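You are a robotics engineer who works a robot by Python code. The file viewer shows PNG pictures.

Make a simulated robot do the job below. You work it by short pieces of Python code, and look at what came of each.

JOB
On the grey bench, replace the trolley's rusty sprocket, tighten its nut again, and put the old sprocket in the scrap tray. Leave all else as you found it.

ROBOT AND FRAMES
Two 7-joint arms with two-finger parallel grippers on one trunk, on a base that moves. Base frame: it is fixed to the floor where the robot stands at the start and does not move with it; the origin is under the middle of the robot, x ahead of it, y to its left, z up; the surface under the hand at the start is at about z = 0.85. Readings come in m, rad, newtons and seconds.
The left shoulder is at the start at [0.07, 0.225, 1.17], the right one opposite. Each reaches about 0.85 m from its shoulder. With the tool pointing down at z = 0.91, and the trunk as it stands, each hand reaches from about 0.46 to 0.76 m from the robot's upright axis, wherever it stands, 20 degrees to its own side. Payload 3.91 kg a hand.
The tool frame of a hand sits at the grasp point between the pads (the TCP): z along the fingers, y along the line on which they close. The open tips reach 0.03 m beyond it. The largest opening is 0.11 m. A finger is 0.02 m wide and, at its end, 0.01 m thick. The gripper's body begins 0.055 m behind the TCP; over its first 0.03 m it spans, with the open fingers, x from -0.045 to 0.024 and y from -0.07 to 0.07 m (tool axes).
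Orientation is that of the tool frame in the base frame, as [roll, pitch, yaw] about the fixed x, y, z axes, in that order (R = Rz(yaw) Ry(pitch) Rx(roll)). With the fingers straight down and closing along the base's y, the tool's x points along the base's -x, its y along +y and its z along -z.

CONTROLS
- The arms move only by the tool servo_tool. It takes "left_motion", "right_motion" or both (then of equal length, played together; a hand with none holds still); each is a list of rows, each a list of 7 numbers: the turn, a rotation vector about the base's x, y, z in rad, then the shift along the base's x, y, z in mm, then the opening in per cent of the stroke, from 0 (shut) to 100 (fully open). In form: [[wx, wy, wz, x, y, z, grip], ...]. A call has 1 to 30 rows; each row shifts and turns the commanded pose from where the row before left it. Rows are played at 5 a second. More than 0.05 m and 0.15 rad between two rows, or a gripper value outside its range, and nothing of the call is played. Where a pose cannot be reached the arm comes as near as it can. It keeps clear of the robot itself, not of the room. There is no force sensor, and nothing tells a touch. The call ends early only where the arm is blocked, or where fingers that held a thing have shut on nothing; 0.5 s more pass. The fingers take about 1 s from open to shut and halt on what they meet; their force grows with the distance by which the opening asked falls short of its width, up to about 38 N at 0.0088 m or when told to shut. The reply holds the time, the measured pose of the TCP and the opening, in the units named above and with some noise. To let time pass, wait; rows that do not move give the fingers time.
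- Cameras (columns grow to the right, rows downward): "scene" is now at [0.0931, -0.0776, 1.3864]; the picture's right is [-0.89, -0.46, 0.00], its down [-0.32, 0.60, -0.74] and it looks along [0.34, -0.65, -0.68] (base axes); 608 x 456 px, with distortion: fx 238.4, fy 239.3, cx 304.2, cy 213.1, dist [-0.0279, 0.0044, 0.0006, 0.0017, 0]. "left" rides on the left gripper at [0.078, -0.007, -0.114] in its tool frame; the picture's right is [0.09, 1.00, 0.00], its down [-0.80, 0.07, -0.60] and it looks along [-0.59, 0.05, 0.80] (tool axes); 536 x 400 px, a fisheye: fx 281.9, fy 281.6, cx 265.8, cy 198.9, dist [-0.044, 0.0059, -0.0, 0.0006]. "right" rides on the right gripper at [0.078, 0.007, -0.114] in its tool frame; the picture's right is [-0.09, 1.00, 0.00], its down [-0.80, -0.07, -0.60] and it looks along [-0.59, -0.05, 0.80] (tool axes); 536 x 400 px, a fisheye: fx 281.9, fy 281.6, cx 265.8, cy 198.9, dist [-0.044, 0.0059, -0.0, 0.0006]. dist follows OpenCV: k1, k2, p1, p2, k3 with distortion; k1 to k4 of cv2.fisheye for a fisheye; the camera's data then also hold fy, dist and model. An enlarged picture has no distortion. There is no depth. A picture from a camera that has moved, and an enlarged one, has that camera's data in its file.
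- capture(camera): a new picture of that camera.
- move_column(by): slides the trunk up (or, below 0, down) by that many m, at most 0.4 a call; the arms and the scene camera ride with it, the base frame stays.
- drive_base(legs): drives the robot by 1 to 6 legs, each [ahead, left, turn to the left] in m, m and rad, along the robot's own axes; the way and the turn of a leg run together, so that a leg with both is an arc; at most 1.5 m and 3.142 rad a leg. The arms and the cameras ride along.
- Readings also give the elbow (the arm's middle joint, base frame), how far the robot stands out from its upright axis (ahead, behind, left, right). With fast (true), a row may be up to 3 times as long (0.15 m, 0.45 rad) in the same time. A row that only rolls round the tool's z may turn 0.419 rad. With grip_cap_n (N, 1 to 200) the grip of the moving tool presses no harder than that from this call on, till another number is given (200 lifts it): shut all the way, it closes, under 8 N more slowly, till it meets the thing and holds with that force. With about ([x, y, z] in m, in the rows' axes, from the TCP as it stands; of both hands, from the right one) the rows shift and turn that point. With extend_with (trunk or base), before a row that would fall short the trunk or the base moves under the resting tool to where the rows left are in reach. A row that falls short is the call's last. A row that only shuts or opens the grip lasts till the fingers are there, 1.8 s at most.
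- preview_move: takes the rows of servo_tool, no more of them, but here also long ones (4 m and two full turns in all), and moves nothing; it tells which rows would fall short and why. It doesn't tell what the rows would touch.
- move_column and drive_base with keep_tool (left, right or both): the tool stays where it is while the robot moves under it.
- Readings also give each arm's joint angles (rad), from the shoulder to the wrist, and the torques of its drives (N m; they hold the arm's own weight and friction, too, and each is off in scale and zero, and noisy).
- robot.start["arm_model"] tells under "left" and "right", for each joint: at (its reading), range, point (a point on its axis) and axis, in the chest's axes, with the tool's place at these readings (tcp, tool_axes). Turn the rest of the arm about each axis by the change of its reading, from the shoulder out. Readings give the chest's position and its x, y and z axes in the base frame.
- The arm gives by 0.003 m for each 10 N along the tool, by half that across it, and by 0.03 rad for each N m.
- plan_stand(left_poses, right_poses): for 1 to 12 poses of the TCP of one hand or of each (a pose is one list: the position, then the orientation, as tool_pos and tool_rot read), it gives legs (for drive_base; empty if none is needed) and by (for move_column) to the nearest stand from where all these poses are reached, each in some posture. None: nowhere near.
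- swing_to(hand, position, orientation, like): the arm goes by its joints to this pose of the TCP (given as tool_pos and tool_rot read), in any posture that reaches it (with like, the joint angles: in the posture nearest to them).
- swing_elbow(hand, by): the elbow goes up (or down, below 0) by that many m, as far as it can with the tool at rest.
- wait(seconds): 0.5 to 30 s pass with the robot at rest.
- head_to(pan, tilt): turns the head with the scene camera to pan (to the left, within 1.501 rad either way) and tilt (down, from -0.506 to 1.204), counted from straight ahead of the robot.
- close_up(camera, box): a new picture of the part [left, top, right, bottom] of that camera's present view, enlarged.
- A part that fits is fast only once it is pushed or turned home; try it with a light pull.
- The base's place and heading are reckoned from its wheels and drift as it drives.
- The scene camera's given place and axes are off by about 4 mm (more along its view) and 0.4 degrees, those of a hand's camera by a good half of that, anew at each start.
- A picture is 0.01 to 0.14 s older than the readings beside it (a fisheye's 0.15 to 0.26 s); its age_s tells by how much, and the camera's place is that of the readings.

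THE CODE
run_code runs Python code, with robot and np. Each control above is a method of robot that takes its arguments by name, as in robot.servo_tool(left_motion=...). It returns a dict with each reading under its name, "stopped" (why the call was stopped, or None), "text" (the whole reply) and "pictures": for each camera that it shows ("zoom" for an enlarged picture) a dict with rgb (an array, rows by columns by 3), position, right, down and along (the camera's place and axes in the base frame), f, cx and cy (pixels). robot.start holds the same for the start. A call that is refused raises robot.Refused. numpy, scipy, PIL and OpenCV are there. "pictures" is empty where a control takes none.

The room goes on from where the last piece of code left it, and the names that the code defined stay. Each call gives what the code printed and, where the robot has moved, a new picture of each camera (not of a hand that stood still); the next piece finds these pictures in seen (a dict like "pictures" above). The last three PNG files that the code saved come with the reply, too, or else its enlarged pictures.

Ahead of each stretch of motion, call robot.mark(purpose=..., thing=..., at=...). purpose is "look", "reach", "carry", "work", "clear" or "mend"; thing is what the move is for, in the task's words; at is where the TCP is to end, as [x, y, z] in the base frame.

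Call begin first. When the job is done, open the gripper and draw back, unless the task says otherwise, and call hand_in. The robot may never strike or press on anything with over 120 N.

Request:
begin()

```text
The code runs in /workdir/runs/start0.
time_s: 0.0
left_tool_pos: [0.3706, -0.0613, 1.0905]
left_tool_rot: [3.141, -0.003, 3.141]
left_gripper_width: 0.11
left_joint angles: [2.368, 0.077, -1.768, 1.749, -1.278, 0.756, -3.004]
left_joint torques: [12.14, 5.23, 6.73, -4.5, 0.01, 0.07, -0.07]
left_elbow: [0.2821, 0.2256, 1.3825]
right_tool_pos: [0.3361, -0.5138, 1.1462]
right_tool_rot: [3.141, -0.001, 3.141]
right_gripper_width: 0.1101
right_joint angles: [0.188, 2.426, -0.218, 1.724, -1.463, 0.829, 1.59]
right_joint torques: [5.42, 10.61, 5.87, -4.08, -0.01, 0.16, -0.12]
right_elbow: [0.0472, -0.4249, 1.3942]
trunk travel left (down, up): [-0.665, 0.275]
robot x, y, heading: [0.0046, -0.0033, 0.003]
stands out: [0.417, 0.265, 0.287, 0.584]
chest position: [0.0049, -0.0034, 1.1695]
chest axes: [[1.0, 0.0, -0.0029], [0.0, 1.0, 0.0022], [0.0029, -0.0022, 1.0]]
head pan, tilt: [-1.087, 0.742]
at 0 s; pictures: scene, right, left
```

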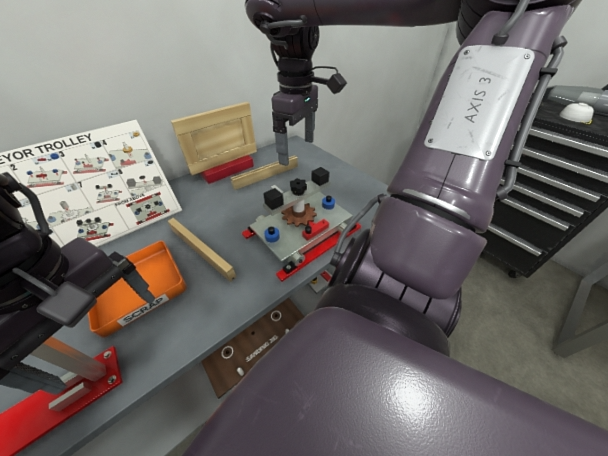

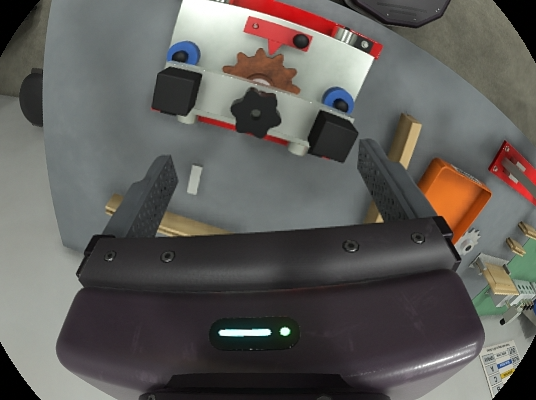

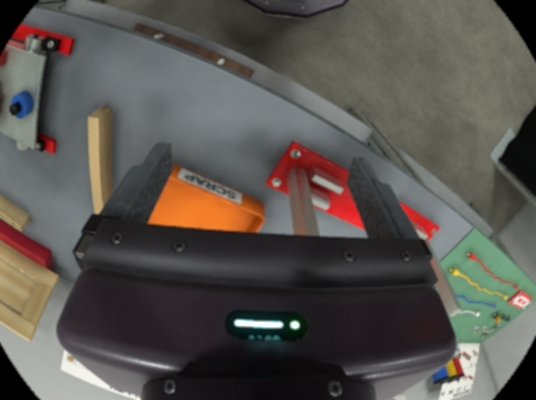

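```python
from PIL import Image
import cv2
def save(p,name,scale=1):
    im=Image.fromarray(p['rgb'] if isinstance(p,dict) else p)
    if scale!=1: im=im.resize((int(im.width*scale),int(im.height*scale)),Image.LANCZOS)
    im.save(name)
print(robot.start.keys())
print({k:(v if k!='rgb' else v.shape) for k,v in robot.start['pictures']['scene'].items()})
a=robot.close_up(camera='scene',box=[0,110,190,255]); save(a['pictures']['zoom'],'a.png')
print({k:(v if k!='rgb' else v.shape) for k,v in a['pictures']['zoom'].items()})
b=robot.close_up(camera='scene',box=[230,160,370,290]); save(b['pictures']['zoom'],'b.png')
c=robot.close_up(camera='right',box=[140,0,390,180]); save(c['pictures']['zoom'],'c.png')
print(robot.start['arm_model'])
```

```text
dict_keys(['stopped', 'text', 'time_s', 'left_tool_pos', 'left_tool_rot', 'left_gripper_width', 'left_joint angles', 'left_joint torques', 'left_elbow', 'right_tool_pos', 'right_tool_rot', 'right_gripper_width', 'right_joint angles', 'right_joint torques', 'right_elbow', 'trunk travel left (down, up)', 'robot x, y, heading', 'stands out', 'chest position', 'chest axes', 'head pan, tilt', 'pictures', 'arm_model'])
{'position': array([ 0.0931, -0.0776,  1.3864]), 'right': array([-0.8856, -0.4644,  0.0016]), 'down': array([-0.3157,  0.5995, -0.7355]), 'along': array([ 0.3406, -0.6518, -0.6776]), 'f': 238.4, 'cx': 304.2, 'cy': 213.1, 'fy': 239.3, 'dist': array([-0.0279,  0.0044,  0.0006,  0.0017,  0.    ]), 'model': 'radial', 'age_s': 0.029, 'rgb': (456, 608, 3)}
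{'position': array([ 0.0931, -0.0776,  1.3864]), 'right': array([-0.8856, -0.4644,  0.0016]), 'down': array([-0.3157,  0.5995, -0.7355]), 'along': array([ 0.3406, -0.6518, -0.6776]), 'f': 712.3, 'cx': 952.4, 'cy': 323.4, 'age_s': 0.029, 'rgb': (454, 608, 3)}
{'left': {'at': [2.36771, 0.07627, -1.76872, 1.74952, -1.27688, 0.7552, -3.00389], 'range': [[-1.15192, 2.96706], [-0.40143, 2.56563], [-2.56563, 2.56563], [0.03491, 2.51327], [-1.46608, 1.46608], [-2.00713, 2.00713], [-3.00197, 3.00197]], 'point': [[0.0666, 0.1576, 0.0], [0.0666, 0.2276, -0.0001], [0.1291, 0.2346, 0.0642], [0.2789, 0.2313, 0.2128], [0.3122, -0.0488, 0.1675], [0.3634, -0.056, 0.1132], [0.3636, -0.0562, 0.0582]], 'axis': [[0.0, -1.0, 0.0022], [-0.7173, 0.0015, 0.6968], [-0.6947, -0.0778, -0.715], [0.6929, 0.1945, -0.6944], [-0.718, 0.0973, -0.6892], [0.1371, 0.9905, -0.003], [-0.0047, 0.0037, 1.0]], 'slides': [False, False, False, False, False, False, False], 'tcp': [0.3643, -0.0567, -0.0768], 'tool_axes': [[-1.0, -0.0001, -0.0047], [-0.0001, 1.0, -0.0037], [0.0047, -0.0037, -1.0]]}, 'right': {'at': [0.18919, 2.42513, -0.21886, 1.72473, -1.46328, 0.82973, 1.58912], 'range': [[-1.15192, 2.96706], [-0.40143, 2.56563], [-2.56563, 2.56563], [0.03491, 2.51327], [-1.46608, 1.46608], [-2.00713, 2.00713], [-3.00197, 3.00197]], 'point': [[0.0666, -0.1524, 0.0007], [0.0666, -0.2224, 0.0009], [0.0536, -0.2814, 0.0676], [0.0431, -0.4222, 0.2243], [0.3271, -0.4532, 0.2199], [0.3283, -0.5087, 0.1695], [0.3286, -0.5088, 0.1145]], 'axis': [[0.0, -1.0, 0.0022], [-0.9816, -0.0004, -0.1909], [-0.144, -0.655, 0.7417], [0.0908, 0.7377, 0.669], [0.0087, -0.6724, 0.7401], [0.9998, 0.0182, 0.0047], [0.0048, -0.0034, -1.0]], 'slides': [False, False, False, False, False, False, False], 'tcp': [0.3293, -0.5093, -0.0205], 'tool_axes':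 [[-1.0, 0.0002, -0.0048], [0.0002, 1.0, -0.0034], [0.0048, -0.0034, -1.0]]}}
at 0 s; pictures: a.png, b.png, c.png
```

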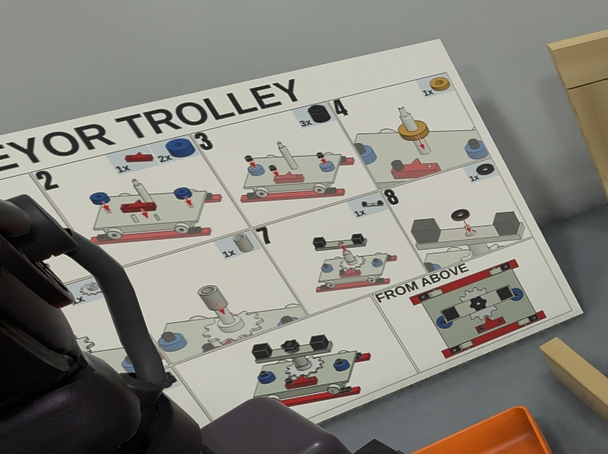

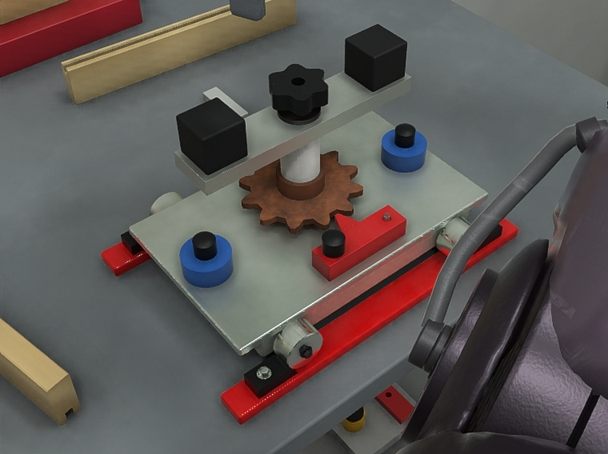

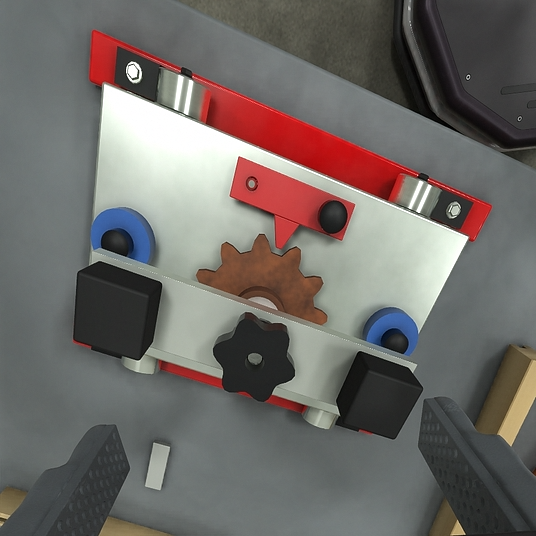

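```python
def cu(cam,box,name=None):
    r=robot.close_up(camera=cam,box=[int(round(x)) for x in box]); p=r['pictures']['zoom']
    if name: save(p,name)
    return p
p1=cu('scene',[85,120,175,188],'a.png')
p2=cu('scene',[95,175,190,246],'b.png')
p3=cu('scene',[15,175,115,250],'c.png')
```

```text
at 0 s; pictures: a.png, b.png, c.png
```

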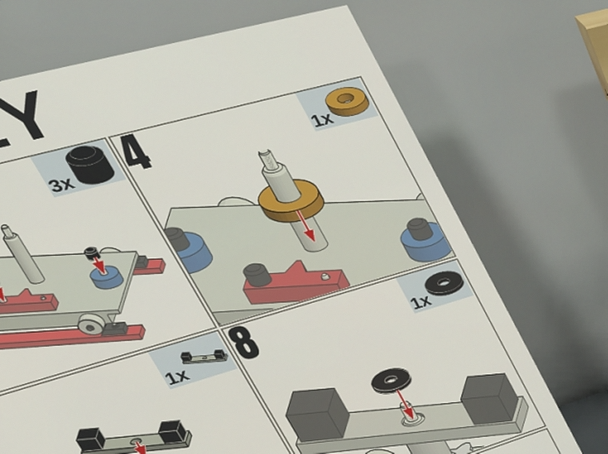

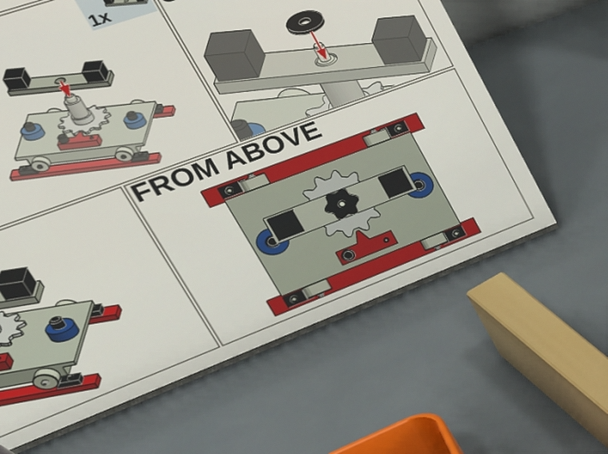

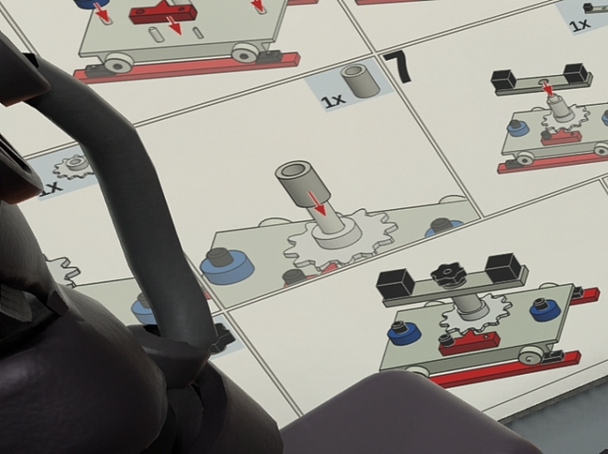

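```python
p1=cu('right',[400,140,536,330],'a.png')
p2=cu('scene',[0,230,200,440],'b.png')
p3=cu('left',[130,100,450,260],'c.png')
```

```text
at 0 s; pictures: a.png, b.png, c.png
```

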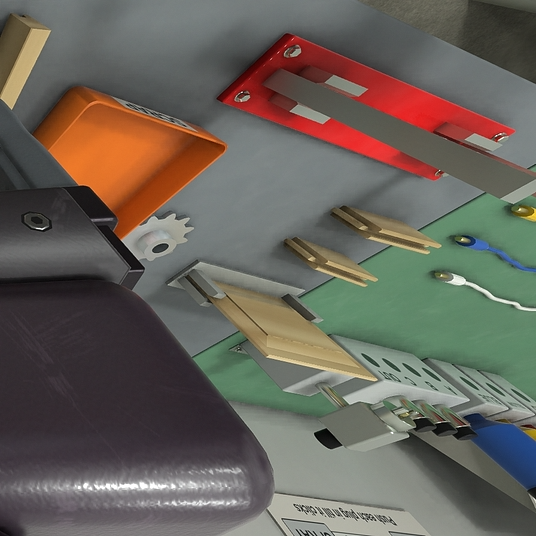

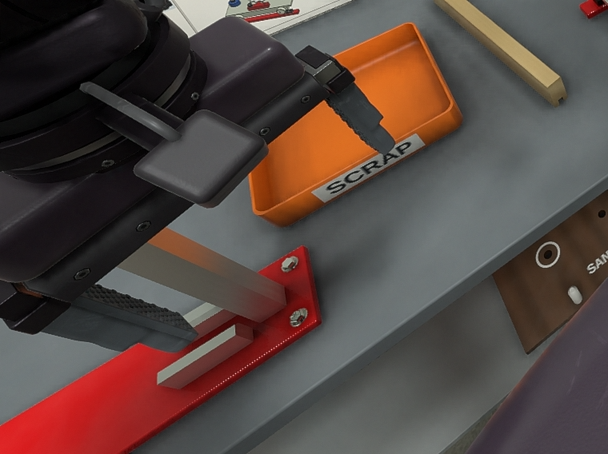

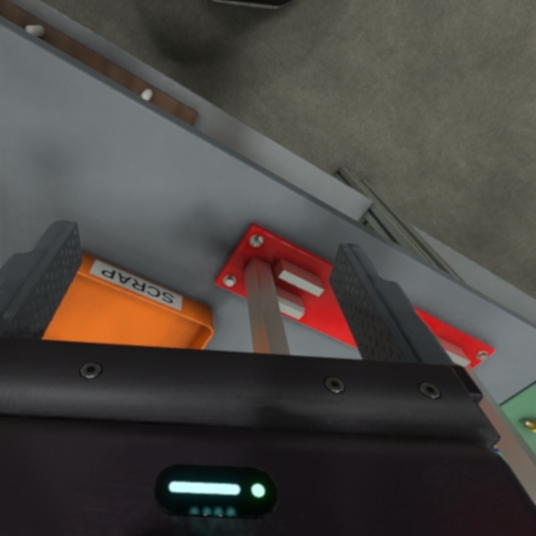

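```python
from scipy.spatial.transform import Rotation as Rot
from PIL import ImageDraw
np.set_printoptions(precision=4,suppress=True,linewidth=160)
def Kd(p):
    return np.array([[p['f'],0,p['cx']],[0,p.get('fy',p['f']),p['cy']],[0,0,1.]])
def ray(p,u,v):
    m=p.get('model')
    pt=np.array([[[u,v]]],float)
    if m is None or p.get('dist') is None: x,y=(u-p['cx'])/p['f'],(v-p['cy'])/p.get('fy',p['f'])
    elif m=='radial': x,y=cv2.undistortPoints(pt,Kd(p),np.array(p['dist'],float))[0,0]
    else: x,y=cv2.fisheye.undistortPoints(pt,Kd(p),np.array(p['dist'],float))[0,0]
    d=x*np.array(p['right'])+y*np.array(p['down'])+np.array(p['along'])
    return np.array(p['position'],float),d/np.linalg.norm(d)
def onz(p,u,v,z):
    o,d=ray(p,u,v); return o+d*(z-o[2])/d[2]
def proj(p,P):
    P=np.atleast_2d(np.array(P,float))-np.array(p['position'])
    c=np.stack([P@p['right'],P@p['down'],P@p['along']],1)
    m=p.get('model')
    if m is None or p.get('dist') is None:
        return np.stack([c[:,0]/c[:,2]*p['f']+p['cx'],c[:,1]/c[:,2]*p.get('fy',p['f'])+p['cy']],1)
    if m=='radial': return cv2.projectPoints(c,np.zeros(3),np.zeros(3),Kd(p),np.array(p['dist'],float))[0][:,0]
    return cv2.fisheye.projectPoints(c[None],np.zeros(3),np.zeros(3),Kd(p),np.array(p['dist'],float))[0][0]
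def tri(*obs):
    A=np.zeros((3,3));b=np.zeros(3);rs=[]
    for p,u,v in obs:
        o,d=ray(p,u,v);M=np.eye(3)-np.outer(d,d);A+=M;b+=M@o;rs.append((o,M))
    X=np.linalg.solve(A,b)
    return X,np.array([np.linalg.norm(M@(X-o)) for o,M in rs])
def ortho(p,c,half,z,n=700,grid=None,ang=0):
    # top-down map: up = +x, left = +y
    s=np.linspace(half,-half,n)
    X,Y=np.meshgrid(s,s,indexing='ij')
    ca,sa=np.cos(ang),np.sin(ang)
    P=np.stack([c[0]+ca*X-sa*Y,c[1]+sa*X+ca*Y,np.full_like(X,z)],-1).reshape(-1,3)
    uv=proj(p,P).astype(np.float32)
    bad=((P-p['position'])@p['along'])<0.02; uv[bad]=-10
    uv=uv.reshape(n,n,2)
    im=cv2.remap(p['rgb'],uv[...,0],uv[...,1],cv2.INTER_CUBIC)
    if grid and ang==0:
        I=Image.fromarray(im);d=ImageDraw.Draw(I,'RGBA')
        for g in np.arange(np.ceil((c[0]-half)/grid)*grid,c[0]+half,grid):
            r=(c[0]+half-g)/(2*half)*(n-1); d.line([0,r,n,r],fill=(255,255,0,70)); d.text((2,r),'%.3f'%g,fill=(255,255,0,255))
        for g in np.arange(np.ceil((c[1]-half)/grid)*grid,c[1]+half,grid):
            r=(c[1]+half-g)/(2*half)*(n-1); d.line([r,0,r,n],fill=(255,255,0,70)); d.text((r,2),'%.3f'%g,fill=(255,255,0,255))
        im=np.array(I)
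    return im
S0=b['pictures']['zoom'];R0=c['pictures']['zoom']
pairs={'nut hole':((297,81),(254,360)),'pawl pin':((387,216),(251,183)),'bolt L':((264,372),(454,210)),'pawl cap':((333,237),(333,217)),
'plate corner near-left':((241,351),(468,237)),'plate corner near-right':((488,194),(104,84)),'rail near-left top':((241,415),(491,205)),'rail near-right':((519,228),(92,30)),
'capL':((204,240),(395,345)),'capR':((405,130),(115,246)),'tape':((215,87),(161,490))}
for k,(s,r) in pairs.items(): print(k,*tri((S0,*s),(R0,*r)))
st=robot.start['pictures']
save(ortho(st['scene'],[0.4,-0.3],0.5,0.85,900,0.1),'a.png')
save(ortho(st['right'],[0.4,-0.3],0.5,0.85,900,0.1),'b.png')
save(ortho(st['left'],[0.4,-0.3],0.5,0.85,900,0.1),'c.png')
```

```text
nut hole [ 0.3437 -0.5244  1.0202] [0.0018 0.0018]
pawl pin [ 0.2632 -0.5208  0.9187] [0.0003 0.0003]
bolt L [ 0.293  -0.3736  0.8735] [0. 0.]
pawl cap [ 0.2856 -0.47    0.9304] [0.0006 0.0006]
plate corner near-left [ 0.3084 -0.3686  0.8955] [0.0003 0.0003]
plate corner near-right [ 0.206  -0.6058  0.8971] [0.0004 0.0004]
rail near-left top [ 0.2935 -0.3415  0.8612] [0.0003 0.0003]
rail near-right [ 0.1754 -0.615   0.8615] [0.0005 0.0005]
capL [ 0.3718 -0.4233  0.9283] [0.0004 0.0004]
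capR [ 0.2888 -0.614   0.9307] [0.0003 0.0003]
tape [ 0.5175 -0.6495  0.8793] [0.0037 0.0037]
at 0 s; pictures: a.png, b.png, c.png
```

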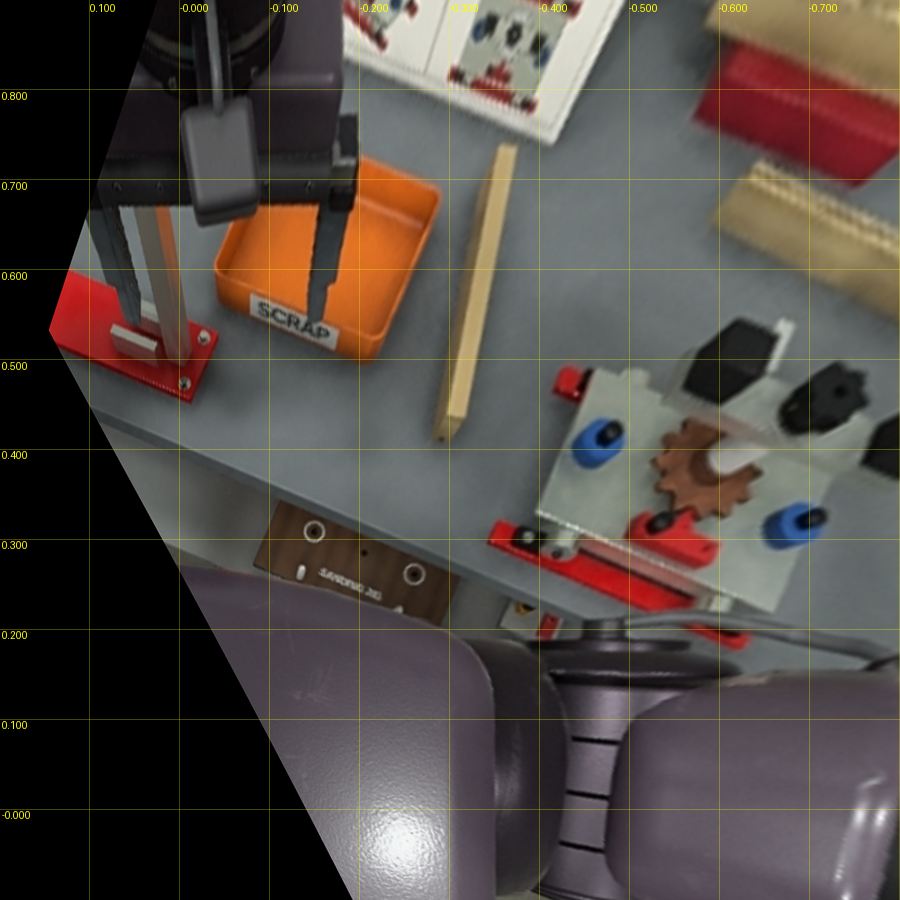

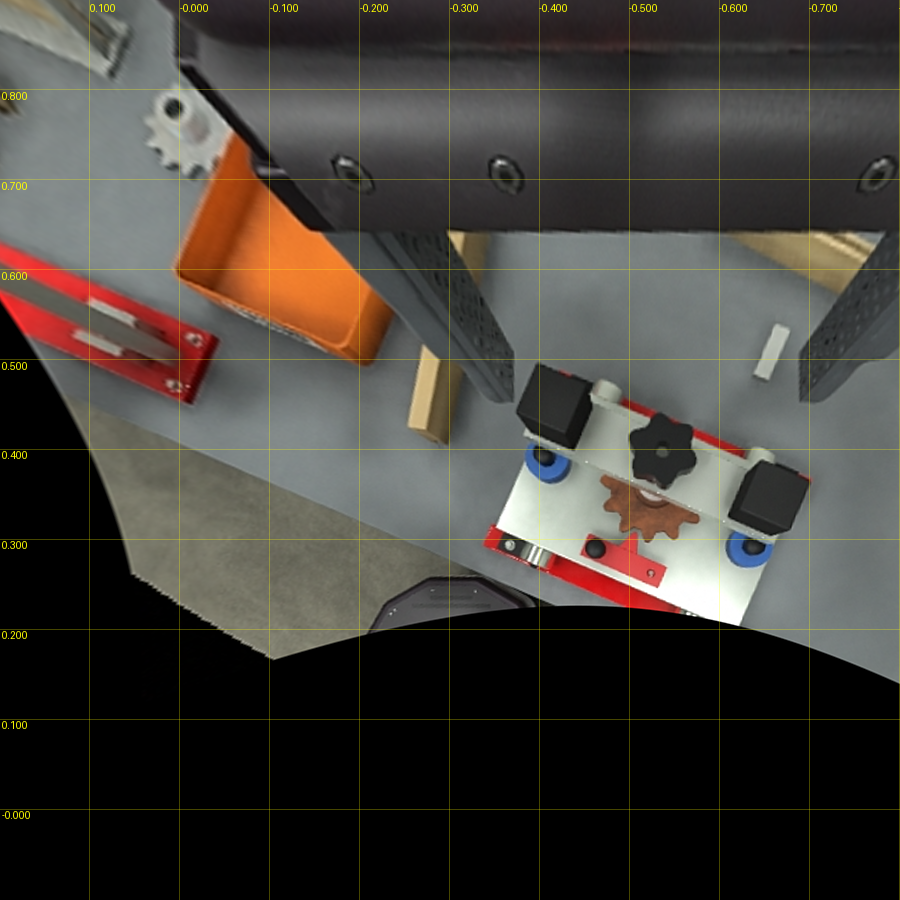

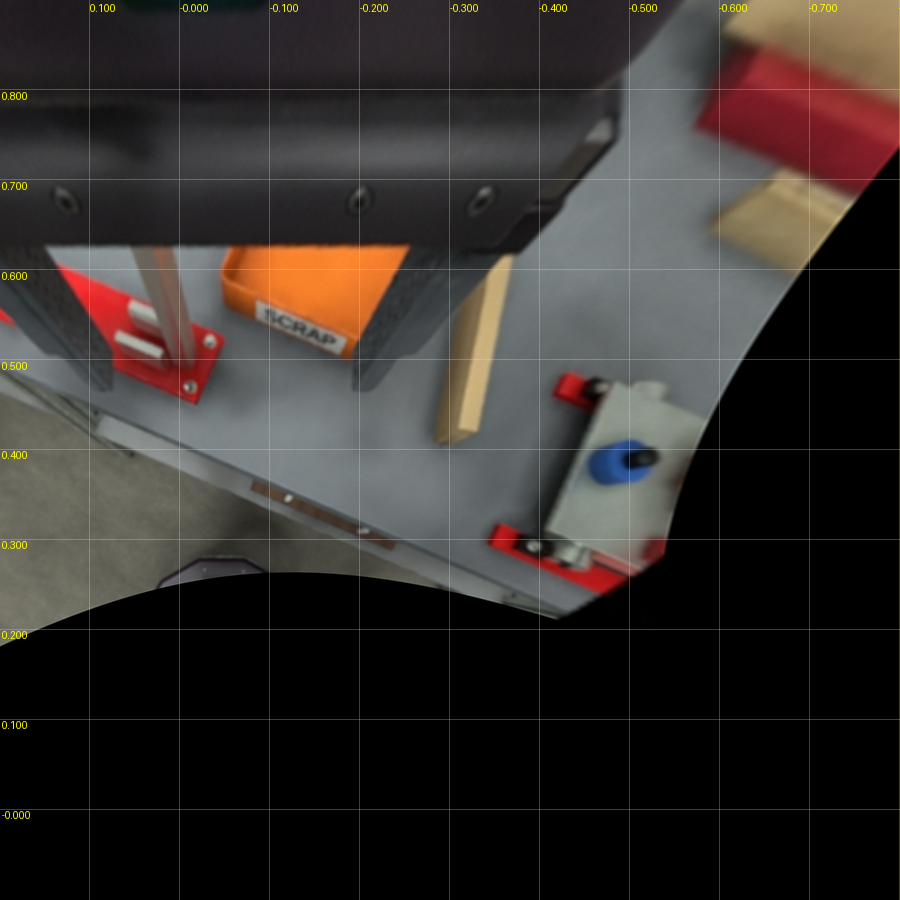

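```python
S1=cu('scene',[262,165,338,222]);save(S1,'a.png',1.6)
S2=cu('scene',[270,192,330,237]);save(S2,'b.png',1.6)
R1=cu('right',[205,35,315,145]);save(R1,'c.png',1.8)
for p in (S1,S2,R1): print(p['rgb'].shape,p['f'],p['cx'],p['cy'],p['position'],p['along'])
```

```text
(454, 608, 3) 1902.3 337.7 383.4 [ 0.0931 -0.0776  1.3864] [ 0.3406 -0.6518 -0.6776]
(454, 608, 3) 2410.7 346.8 212.9 [ 0.0931 -0.0776  1.3864] [ 0.3406 -0.6518 -0.6776]
(536, 536, 3) 1091.4 295.2 747.9 [ 0.2599 -0.5091  1.2608] [ 0.5918 -0.0509 -0.8045]
at 0 s; pictures: a.png, b.png, c.png
```

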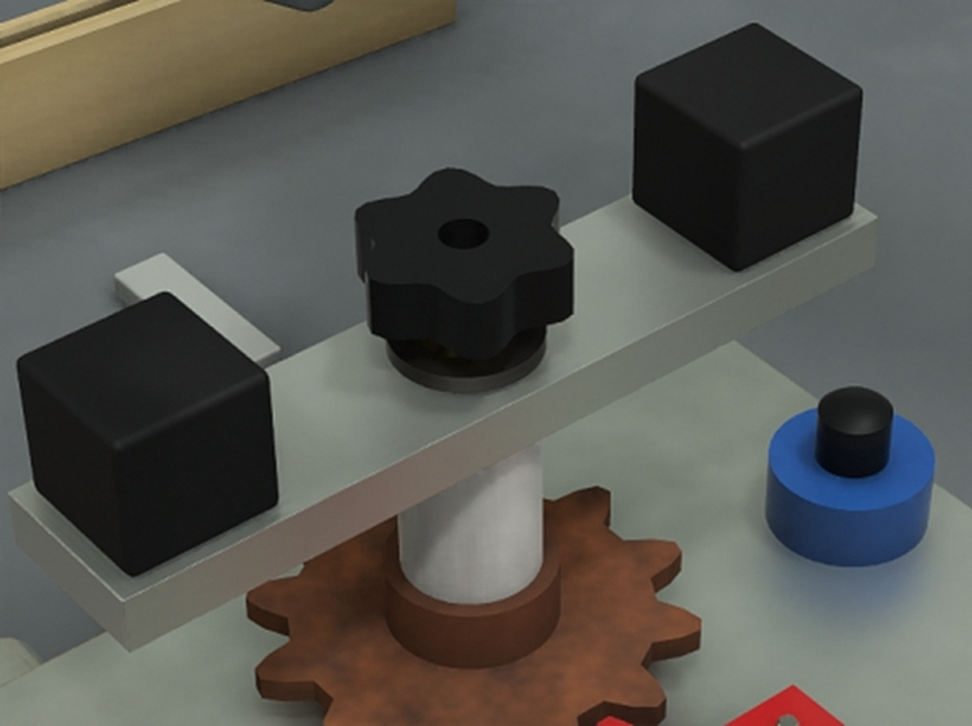

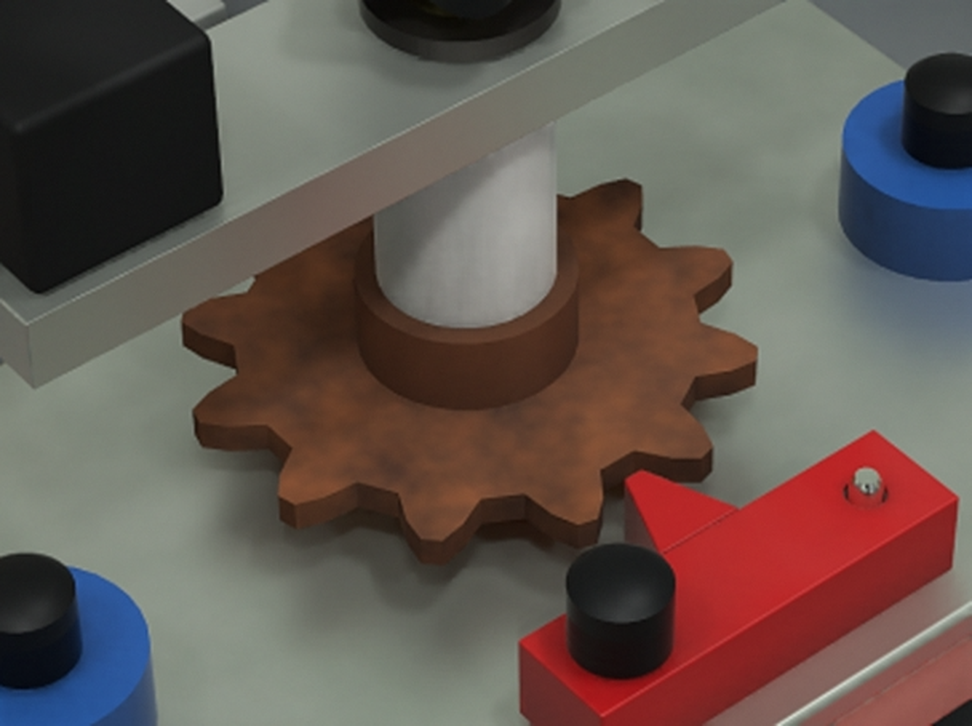

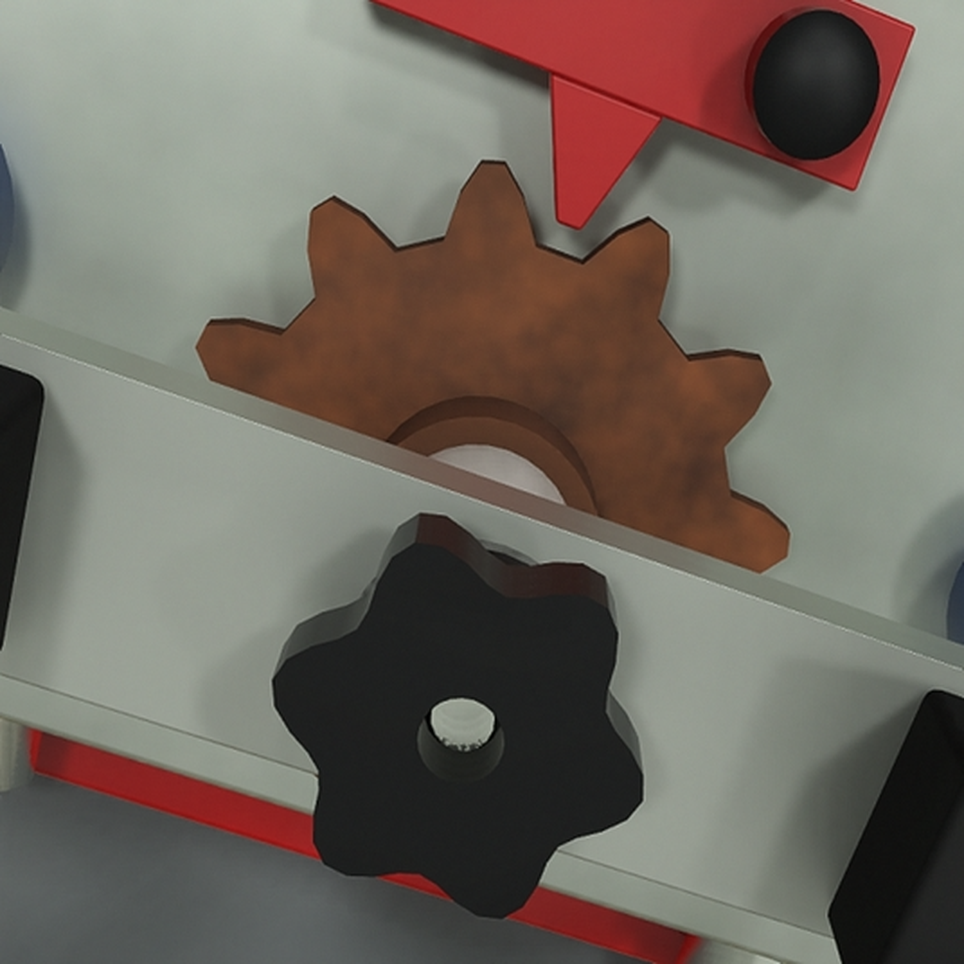

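```python
def sc(p,u,v,s): return (p,(u+.5)/s-.5,(v+.5)/s-.5)
print('nut hole',tri(sc(S1,463,233,1.6),sc(R1,461,741,1.8)))
print('pawl tip',tri(sc(S2,634,476,1.6),sc(R1,570,225,1.8)))
print('toothA',tri(sc(S2,702,454,1.6),sc(R1,494,164,1.8)))
print('toothB',tri(sc(S2,588,520,1.6),sc(R1,659,228,1.8)))
print('toothC',tri(sc(S2,432,540,1.6),sc(R1,766,371,1.8)))
print('toothD',tri(sc(S2,287,499,1.6),sc(R1,788,547,1.8)))
print('toothZ',tri(sc(S2,757,354,1.6),sc(R1,323,204,1.8)))
print('toothY',tri(sc(S2,727,255,1.6),sc(R1,203,335,1.8)))
print('pawl corner',tri(sc(S2,520,641,1.6),sc(R1,855,190,1.8)))
print('bridge nl',tri(sc(S1,125,603,1.6),(R0,417,365)))
print('bridge nr',tri(sc(S1,877,217,1.6),(R0,89,253)))
R2=cu('right',[145,55,225,135]);save(R2,'a.png',1.6)
R3=cu('right',[290,95,370,175]);save(R3,'b.png',1.6)
S3=cu('scene',[280,172,318,201]);save(np.clip(255*(S3['rgb']/255.)**0.5,0,255).astype(np.uint8),'c.png',1.6);print(S3['f'])
```

```text
nut hole (array([ 0.344 , -0.5246,  1.0202]), array([0.0008, 0.0008]))
pawl tip (array([ 0.3012, -0.5061,  0.9158]), array([0.0003, 0.0003]))
toothA (array([ 0.2927, -0.5168,  0.9157]), array([0.0008, 0.0008]))
toothB (array([ 0.3029, -0.4925,  0.9163]), array([0.0005, 0.0005]))
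toothC (array([ 0.3246, -0.4764,  0.9156]), array([0.0005, 0.0005]))
toothD (array([ 0.3516, -0.4733,  0.9156]), array([0.0003, 0.0003]))
toothZ (array([ 0.2952, -0.5433,  0.9167]), array([0.0005, 0.0005]))
toothY (array([ 0.3114, -0.5648,  0.9169]), array([0.0006, 0.0006]))
pawl corner (array([ 0.3004, -0.4626,  0.9157]), array([0.0003, 0.0003]))
bridge nl (array([ 0.3647, -0.4243,  0.9899]), array([0.0001, 0.0001]))
bridge nr (array([ 0.2859, -0.61  ,  0.9903]), array([0.0006, 0.0006]))
3380.1
at 0 s; pictures: a.png, b.png, c.png
```

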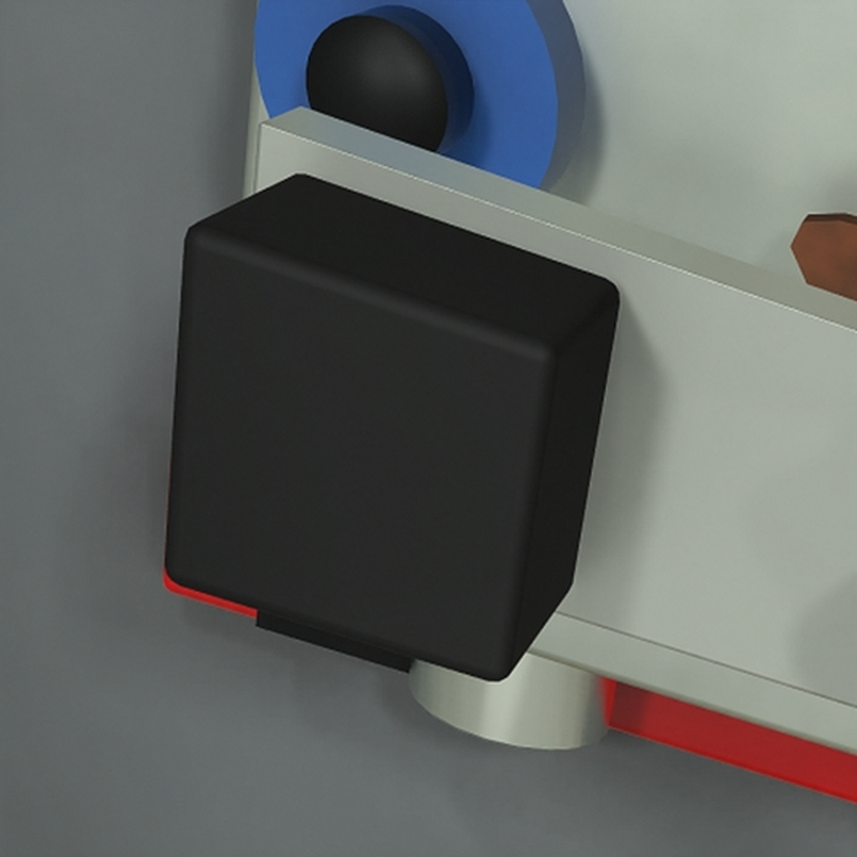

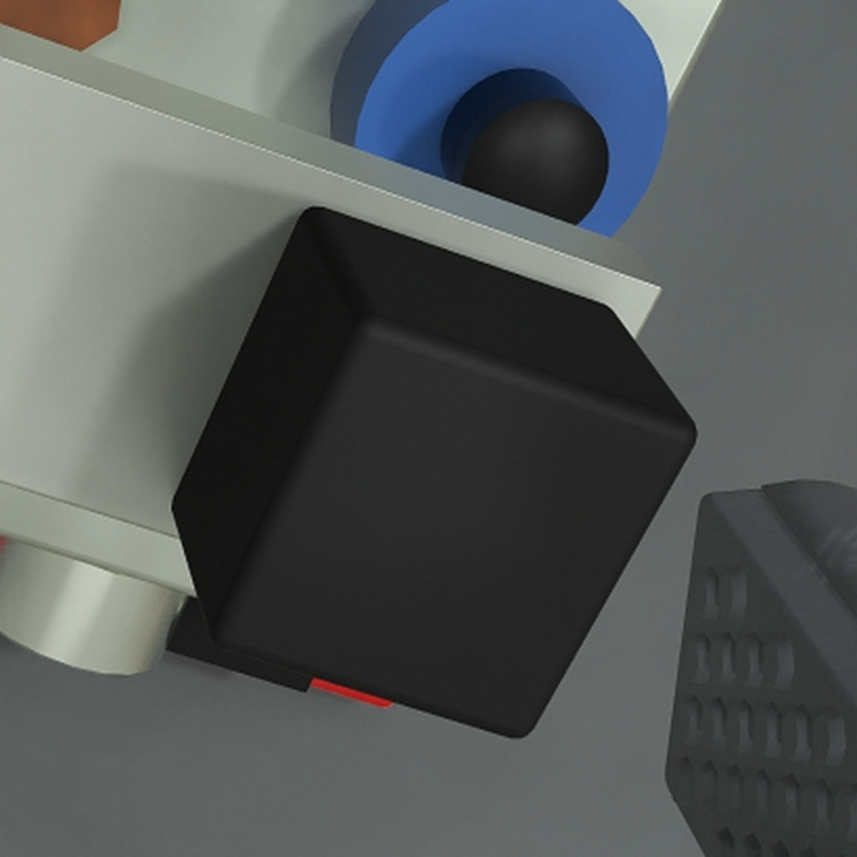

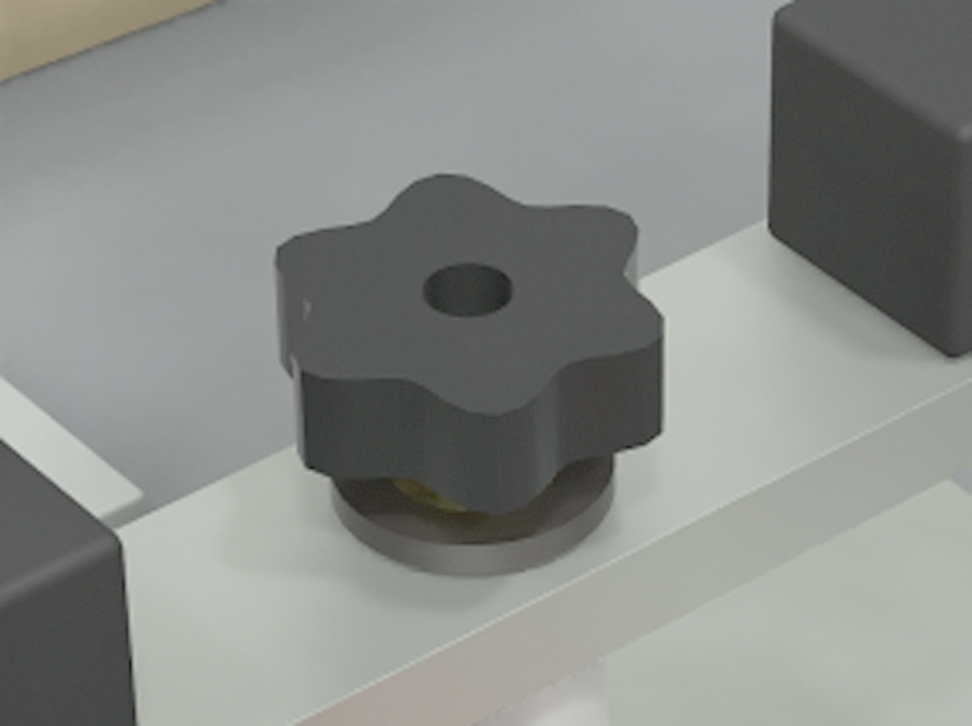

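```python
def circfit(P):
    P=np.array(P)[:,:2];A=np.c_[2*P,np.ones(len(P))];s=np.linalg.lstsq(A,(P**2).sum(1),rcond=None)[0]
    r=np.sqrt(s[2]+s[0]**2+s[1]**2);return s[:2],r,np.linalg.norm(P-s[:2],axis=1)-r
tR=[onz(*sc(R1,u,v,1.8),0.916) for u,v in [(203,335),(323,204),(494,164),(659,228),(766,371),(788,547)]]
tS=[onz(*sc(S2,u,v,1.6),0.916) for u,v in [(634,183),(727,255),(757,354),(702,454),(588,520),(432,540),(287,499),(195,414),(184,318)]]
print(circfit(tR));print(circfit(tS))
cR=circfit(tR)[0];cS=circfit(tS)[0]
print([np.degrees(np.arctan2(*(t[:2]-cR)[::-1]))%30 for t in tR]);print([np.degrees(np.arctan2(*(t[:2]-cS)[::-1]))%30 for t in tS])
print('nut R',[onz(*sc(R1,461,741,1.8),z) for z in (1.018,1.02,1.022)])
print('nut S',[onz(*sc(S3,467,289,1.6),z) for z in (1.018,1.02,1.022)])
def rad(o_,ax):
    o,d=ray(*o_);n=np.array([-d[1],d[0]]);n/=np.linalg.norm(n);return (o[:2]-ax)@n
def znear(o_,ax,r):
    o,d=ray(*o_);h=np.linalg.norm(d[:2]);e=d[:2]/h;w=ax-o[:2];t=w@e-np.sqrt(max(r*r-(w@w-(w@e)**2),0));return o[2]+d[2]*t/h
ax=cS
for nm,P,l,r_,zs in [('washer',S3,(330,480),(616,485),[(472,545),(472,575)]),('sleeve',S2,(375,255),(557,255),[(466,327)]),('hub',S2,(355,280),(579,280),[(467,344),(468,408)]),('hole',S3,(422,289),(513,289),[(467,316)])]:
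    a_,b_=rad(sc(P,*l,1.6),ax),rad(sc(P,*r_,1.6),ax);r=abs(a_-b_)/2
    print(nm,a_,b_,r,[znear(sc(P,*z,1.6),ax,r) for z in zs])
nl=[onz(*sc(R1,u,v,1.8),1.021) for u,v in [(418,545),(604,606),(640,800),(490,917),(325,862),(274,682)]]
print(circfit(nl));cn=circfit(nl)[0];print([np.degrees(np.arctan2(*(t[:2]-cn)[::-1])) for t in nl])
print('nut lobe top,bottom',znear(sc(S3,495,412,1.6),ax,0.028),znear(sc(S3,495,513,1.6),ax,0.028))
print('bridge',[onz(*o,0.990) for o in (sc(S1,125,603,1.6),sc(S1,9,495,1.6),sc(S1,877,217,1.6),sc(R2,261,122,1.6),sc(R3,661,288,1.6),sc(R2,556,613,1.6),sc(R3,176,540,1.6))])
print('bridge bot',[onz(*sc(S1,131,650,1.6),z) for z in (0.976,0.978,0.974)])
print('cubeL top corners',tri(sc(S1,117,445,1.6),sc(R3,692,428,1.6)),tri(sc(S1,266,373,1.6),sc(R3,368,322,1.6)),tri(sc(S1,166,294,1.6),sc(R3,216,640,1.6)),tri(sc(S1,20,358,1.6),sc(R3,524,734,1.6)))
print('cubeR top corners',tri(sc(S1,742,146,1.6),sc(R2,548,350,1.6)),tri(sc(S1,860,89,1.6),sc(R2,190,232,1.6)),tri(sc(S1,754,25,1.6),sc(R2,170,576,1.6)),tri(sc(S1,638,78,1.6),sc(R2,505,676,1.6)))
print('white bar',tri(sc(S1,163,254,1.6),(R0,145,486)),tri(sc(S1,114,275,1.6),(R0,161,490)),tri(sc(S1,281,347,1.6),(R0,153,443)))
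Z=cu('right',[445,215,497,267]);save(Z,'a.png',1.5)
save(ortho(st['scene'],[0.55,-0.55],0.3,0.85,800,0.05),'b.png')
```

```text
(array([ 0.3432, -0.5247]), np.float64(0.05182913719200992), array([-0.0001,  0.0001,  0.    , -0.0001, -0.0001,  0.0001]))
(array([ 0.3443, -0.5245]), np.float64(0.05197755073327662), array([ 0.    ,  0.0001,  0.0002, -0.0003, -0.0002,  0.0003,  0.    ,  0.0002, -0.0003]))
[np.float64(21.47413346832286), np.float64(21.310341134035554), np.float64(21.532136767767668), np.float64(21.755733982517), np.float64(21.74760527101421), np.float64(21.04968505310464)]
[np.float64(21.655829218061783), np.float64(22.129642610495893), np.float64(21.865874306794495), np.float64(20.848018312733785), np.float64(22.025720254209944), np.float64(21.883044371163535), np.float64(21.80121700546313), np.float64(21.403136535773726), np.float64(23.08781397407741)]
nut R [array([ 0.3439, -0.525 ,  1.018 ]), array([ 0.3432, -0.5249,  1.02  ]), array([ 0.3425, -0.5247,  1.022 ])]
nut S [array([ 0.3465, -0.5274,  1.018 ]), array([ 0.3451, -0.5249,  1.02  ]), array([ 0.3437, -0.5225,  1.022 ])]
washer 0.01712033608216429 -0.016879063452415088 0.01699969976728969 [np.float64(0.9963991391679358), np.float64(0.9919536451178033)]
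sleeve 0.016172936498692787 -0.01601286802158995 0.01609290226014137 [np.float64(0.932370755484962)]
hub 0.019896055586382036 -0.019940389016646298 0.019918222301514167 [np.float64(0.93186437023502), np.float64(0.9164978011386544)]
hole 0.005610130773645621 -0.004896525726924428 0.005253328250285025 [np.float64(1.0205049783738824)]
(array([ 0.3428, -0.5248]), np.float64(0.02363963855048977), array([-0.0001,  0.0001,  0.    , -0.0001,  0.0001,  0.    ]))
[np.float64(-174.06458332069582), np.float64(127.96036188254935), np.float64(66.29022988519341), np.float64(3.0530590861172477), np.float64(-53.497548087133325), np.float64(-112.874178392389)]
nut lobe top,bottom 1.0237018601372838 1.0095203457636586
bridge [array([ 0.3647, -0.4243,  0.99  ]), array([ 0.403 , -0.4403,  0.99  ]), array([ 0.2866, -0.6101,  0.99  ]), array([ 0.2845, -0.6084,  0.99  ]), array([ 0.3642, -0.4244,  0.99  ]), array([ 0.3384, -0.5901,  0.99  ]), array([ 0.3884, -0.4751,  0.99  ])]
bridge bot [array([ 0.3657, -0.4256,  0.976 ]), array([ 0.3644, -0.4239,  0.978 ]), array([ 0.367 , -0.4273,  0.974 ])]
cubeL top corners (array([ 0.3659, -0.4303,  1.0241]), array([0.0008, 0.0008])) (array([ 0.3526, -0.4615,  1.0244]), array([0.0007, 0.0007])) (array([ 0.3844, -0.4751,  1.0233]), array([0.0005, 0.0005])) (array([ 0.3975, -0.4437,  1.0241]), array([0.0005, 0.0005]))
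cubeR top corners (array([ 0.3038, -0.5737,  1.0251]), array([0.0009, 0.0009])) (array([ 0.2904, -0.6049,  1.0255]), array([0.0008, 0.0008])) (array([ 0.3218, -0.6187,  1.0247]), array([0.0008, 0.0008])) (array([ 0.3349, -0.5866,  1.0251]), array([0.0006, 0.0006]))
white bar (array([ 0.5314, -0.6753,  0.8553]), array([0.0001, 0.0001])) (array([ 0.537 , -0.6578,  0.8573]), array([0., 0.])) (array([ 0.4766, -0.652 ,  0.8564]), array([0., 0.]))
at 0 s; pictures: a.png, b.png
```

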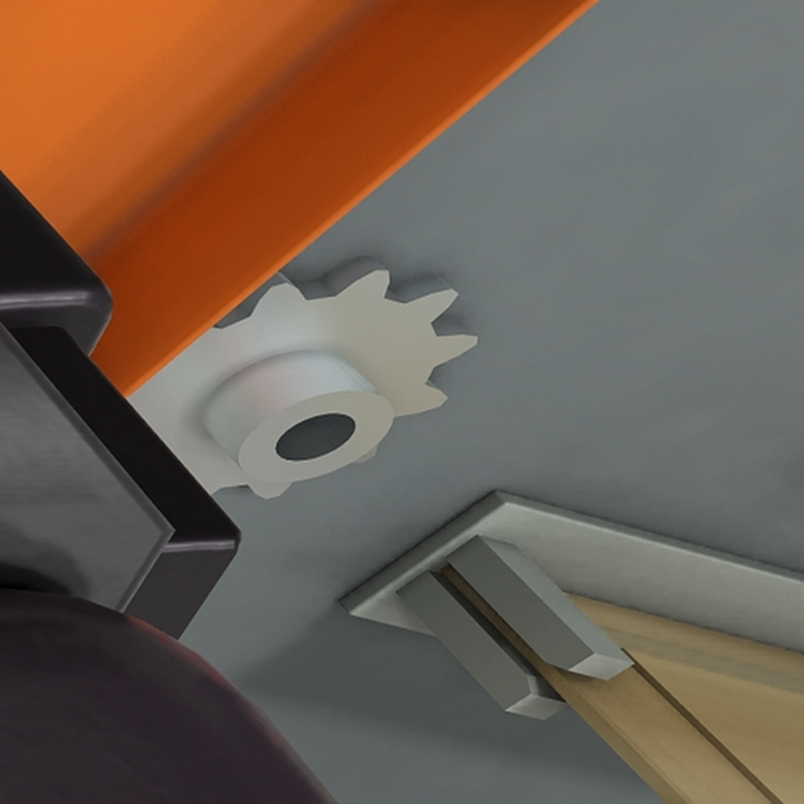

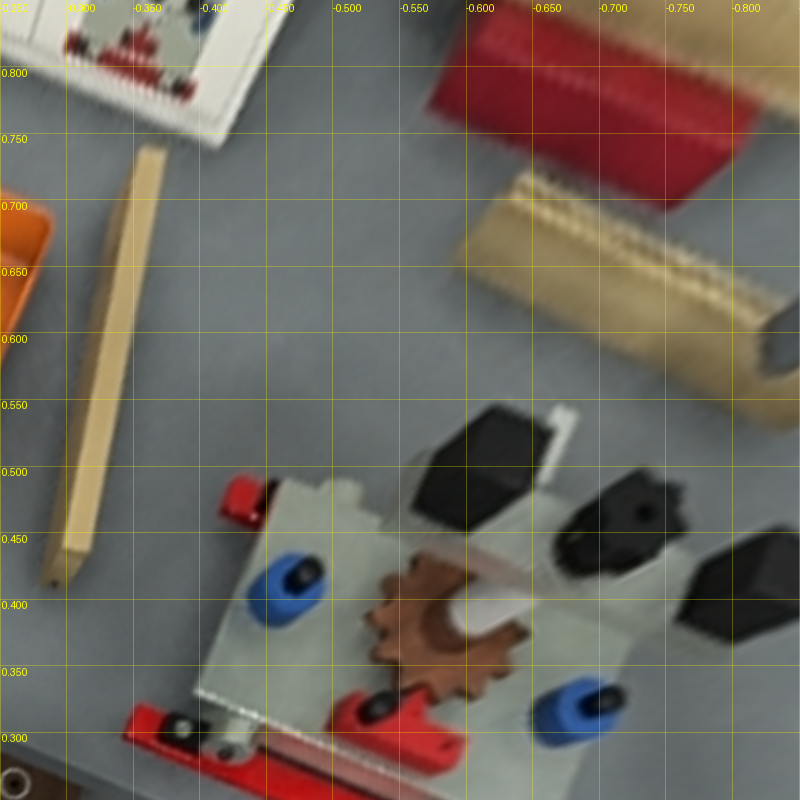

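```python
print('new spr',onz(*sc(Z,316,437,1.5),0.874))
AM=robot.start['arm_model']
def fk(q,side='right'):
    m=AM[side];R=np.eye(3);t=np.zeros(3);pts=[];axs=[]
    for i in range(7):
        p=np.array(m['point'][i]);a=np.array(m['axis'][i]);a/=np.linalg.norm(a)
        pts.append(R@p+t);axs.append(R@a)
        Ri=Rot.from_rotvec(a*(q[i]-m['at'][i])).as_matrix()
        t=t+R@(p-Ri@p);R=R@Ri
    return R@np.array(m['tcp'])+t,R@np.array(m['tool_axes']).T,np.array(pts),np.array(axs)
TH=np.radians(-23.35);N=np.array([np.cos(TH),np.sin(TH)]);T=np.array([-np.sin(TH),np.cos(TH)])
def nt(p): return np.array([np.array(p[:2])@N,np.array(p[:2])@T])
def xy(n,t): return n*N+t*T
def pose(p,yaw): return [float(x) for x in p]+[np.pi,0,float(np.pi+yaw)]
poses=[pose([0.3435,-0.5247,1.08],TH),pose([0.3435,-0.5247,0.945],TH),pose([0.755,-0.02,0.888],TH),pose([0.755,-0.02,0.98],TH),pose([0.62,-0.145,0.90],TH),pose([0.52,-0.43,0.88],TH)]
r=robot.plan_stand(right_poses=poses);print(r['text'])
# upright post
Zs=cu('scene',[0,300,140,405],'a.png');Zr=cu('right',[470,120,536,220],'b.png');Zl=cu('left',[250,130,536,400],'c.png')
```

```text
new spr [ 0.7514 -0.0207  0.874 ]
legs: [[0.225, 0.15, 0.0]]
by: 0.0
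at 0 s; pictures: scene, a.png, b.png, c.png
```

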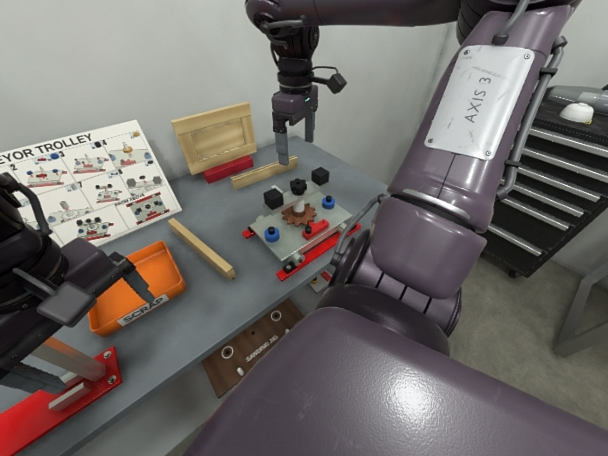

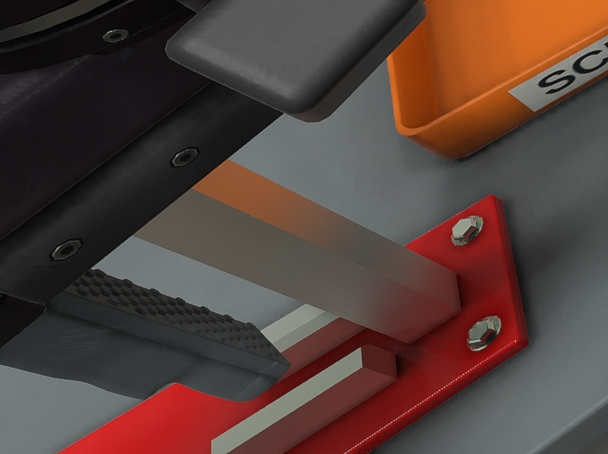

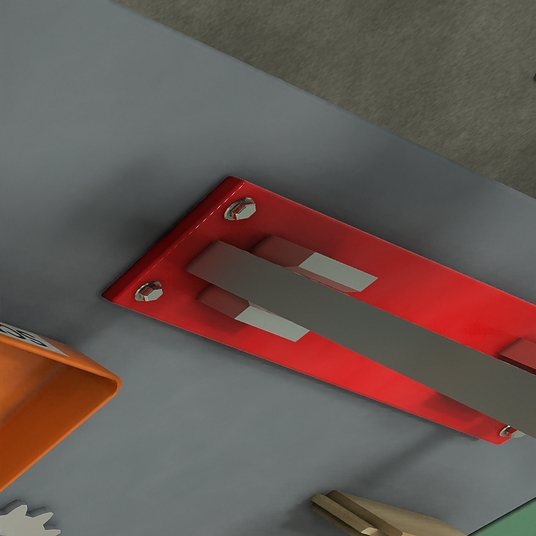

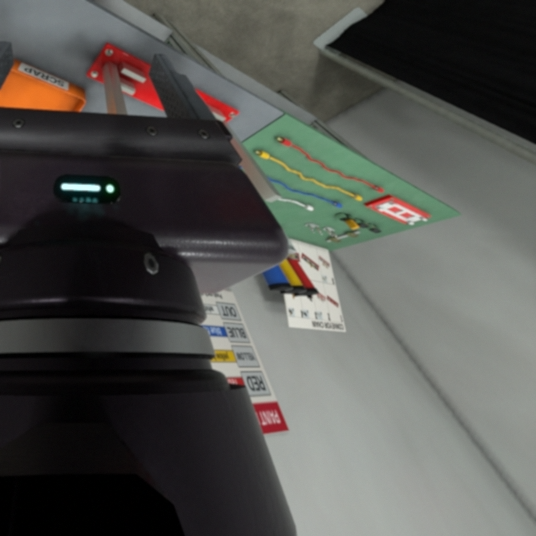

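```python
def over(p,pts,name,scale=1.5,labels=None,gamma=1,r=2):
    rgb=p['rgb'] if gamma==1 else np.clip(255*(p['rgb']/255.)**gamma,0,255).astype(np.uint8)
    I=Image.fromarray(rgb);I=I.resize((int(I.width*scale),int(I.height*scale)),Image.LANCZOS);d=ImageDraw.Draw(I)
    if len(pts):
      for i,(u,v) in enumerate((proj(p,pts)+.5)*scale-.5):
        d.ellipse([u-r,v-r,u+r,v+r],fill=(0,255,0))
        if labels: d.text((u+4,v),labels[i],fill=(255,255,0))
    I.save(name)
U1=onz(Zs,428,300,0.86);print(U1,onz(Zs,408,343,0.86),onz(Zs,462,310,0.86),onz(Zr,218,240,0.86),onz(Zr,186,270,0.86))
Zr2=cu('right',[440,130,536,260])
zs=np.arange(0.86,1.2,0.04)
over(Zr2,[[0.497,-0.008,z] for z in zs],'a.png',labels=['%.2f'%z for z in zs])
Zl2=cu('left',[390,200,500,330])
pc=onz(Zr,500,443,0.86);print(pc,nt(pc),nt(onz(Zr,104,297,0.85)),nt([0.497,-0.008]))
u2=xy(nt([0.497,-0.008])[0],nt(pc)[1]-0.03)
over(Zl2,[[*u2,z] for z in zs],'b.png',labels=['%.2f'%z for z in zs])
Zb=cu('left',[200,0,400,130],'c.png')
```

```text
[ 0.5016 -0.0016  0.86  ] [0.4923 0.0124 0.86  ] [ 0.4834 -0.0066  0.86  ] [ 0.4862 -0.0053  0.86  ] [ 0.5047 -0.0122  0.86  ]
[0.665  0.2871 0.86  ] [0.4967 0.5271] [0.4984 0.1721] [0.4595 0.1896]
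at 0 s; pictures: a.png, b.png, c.png
```

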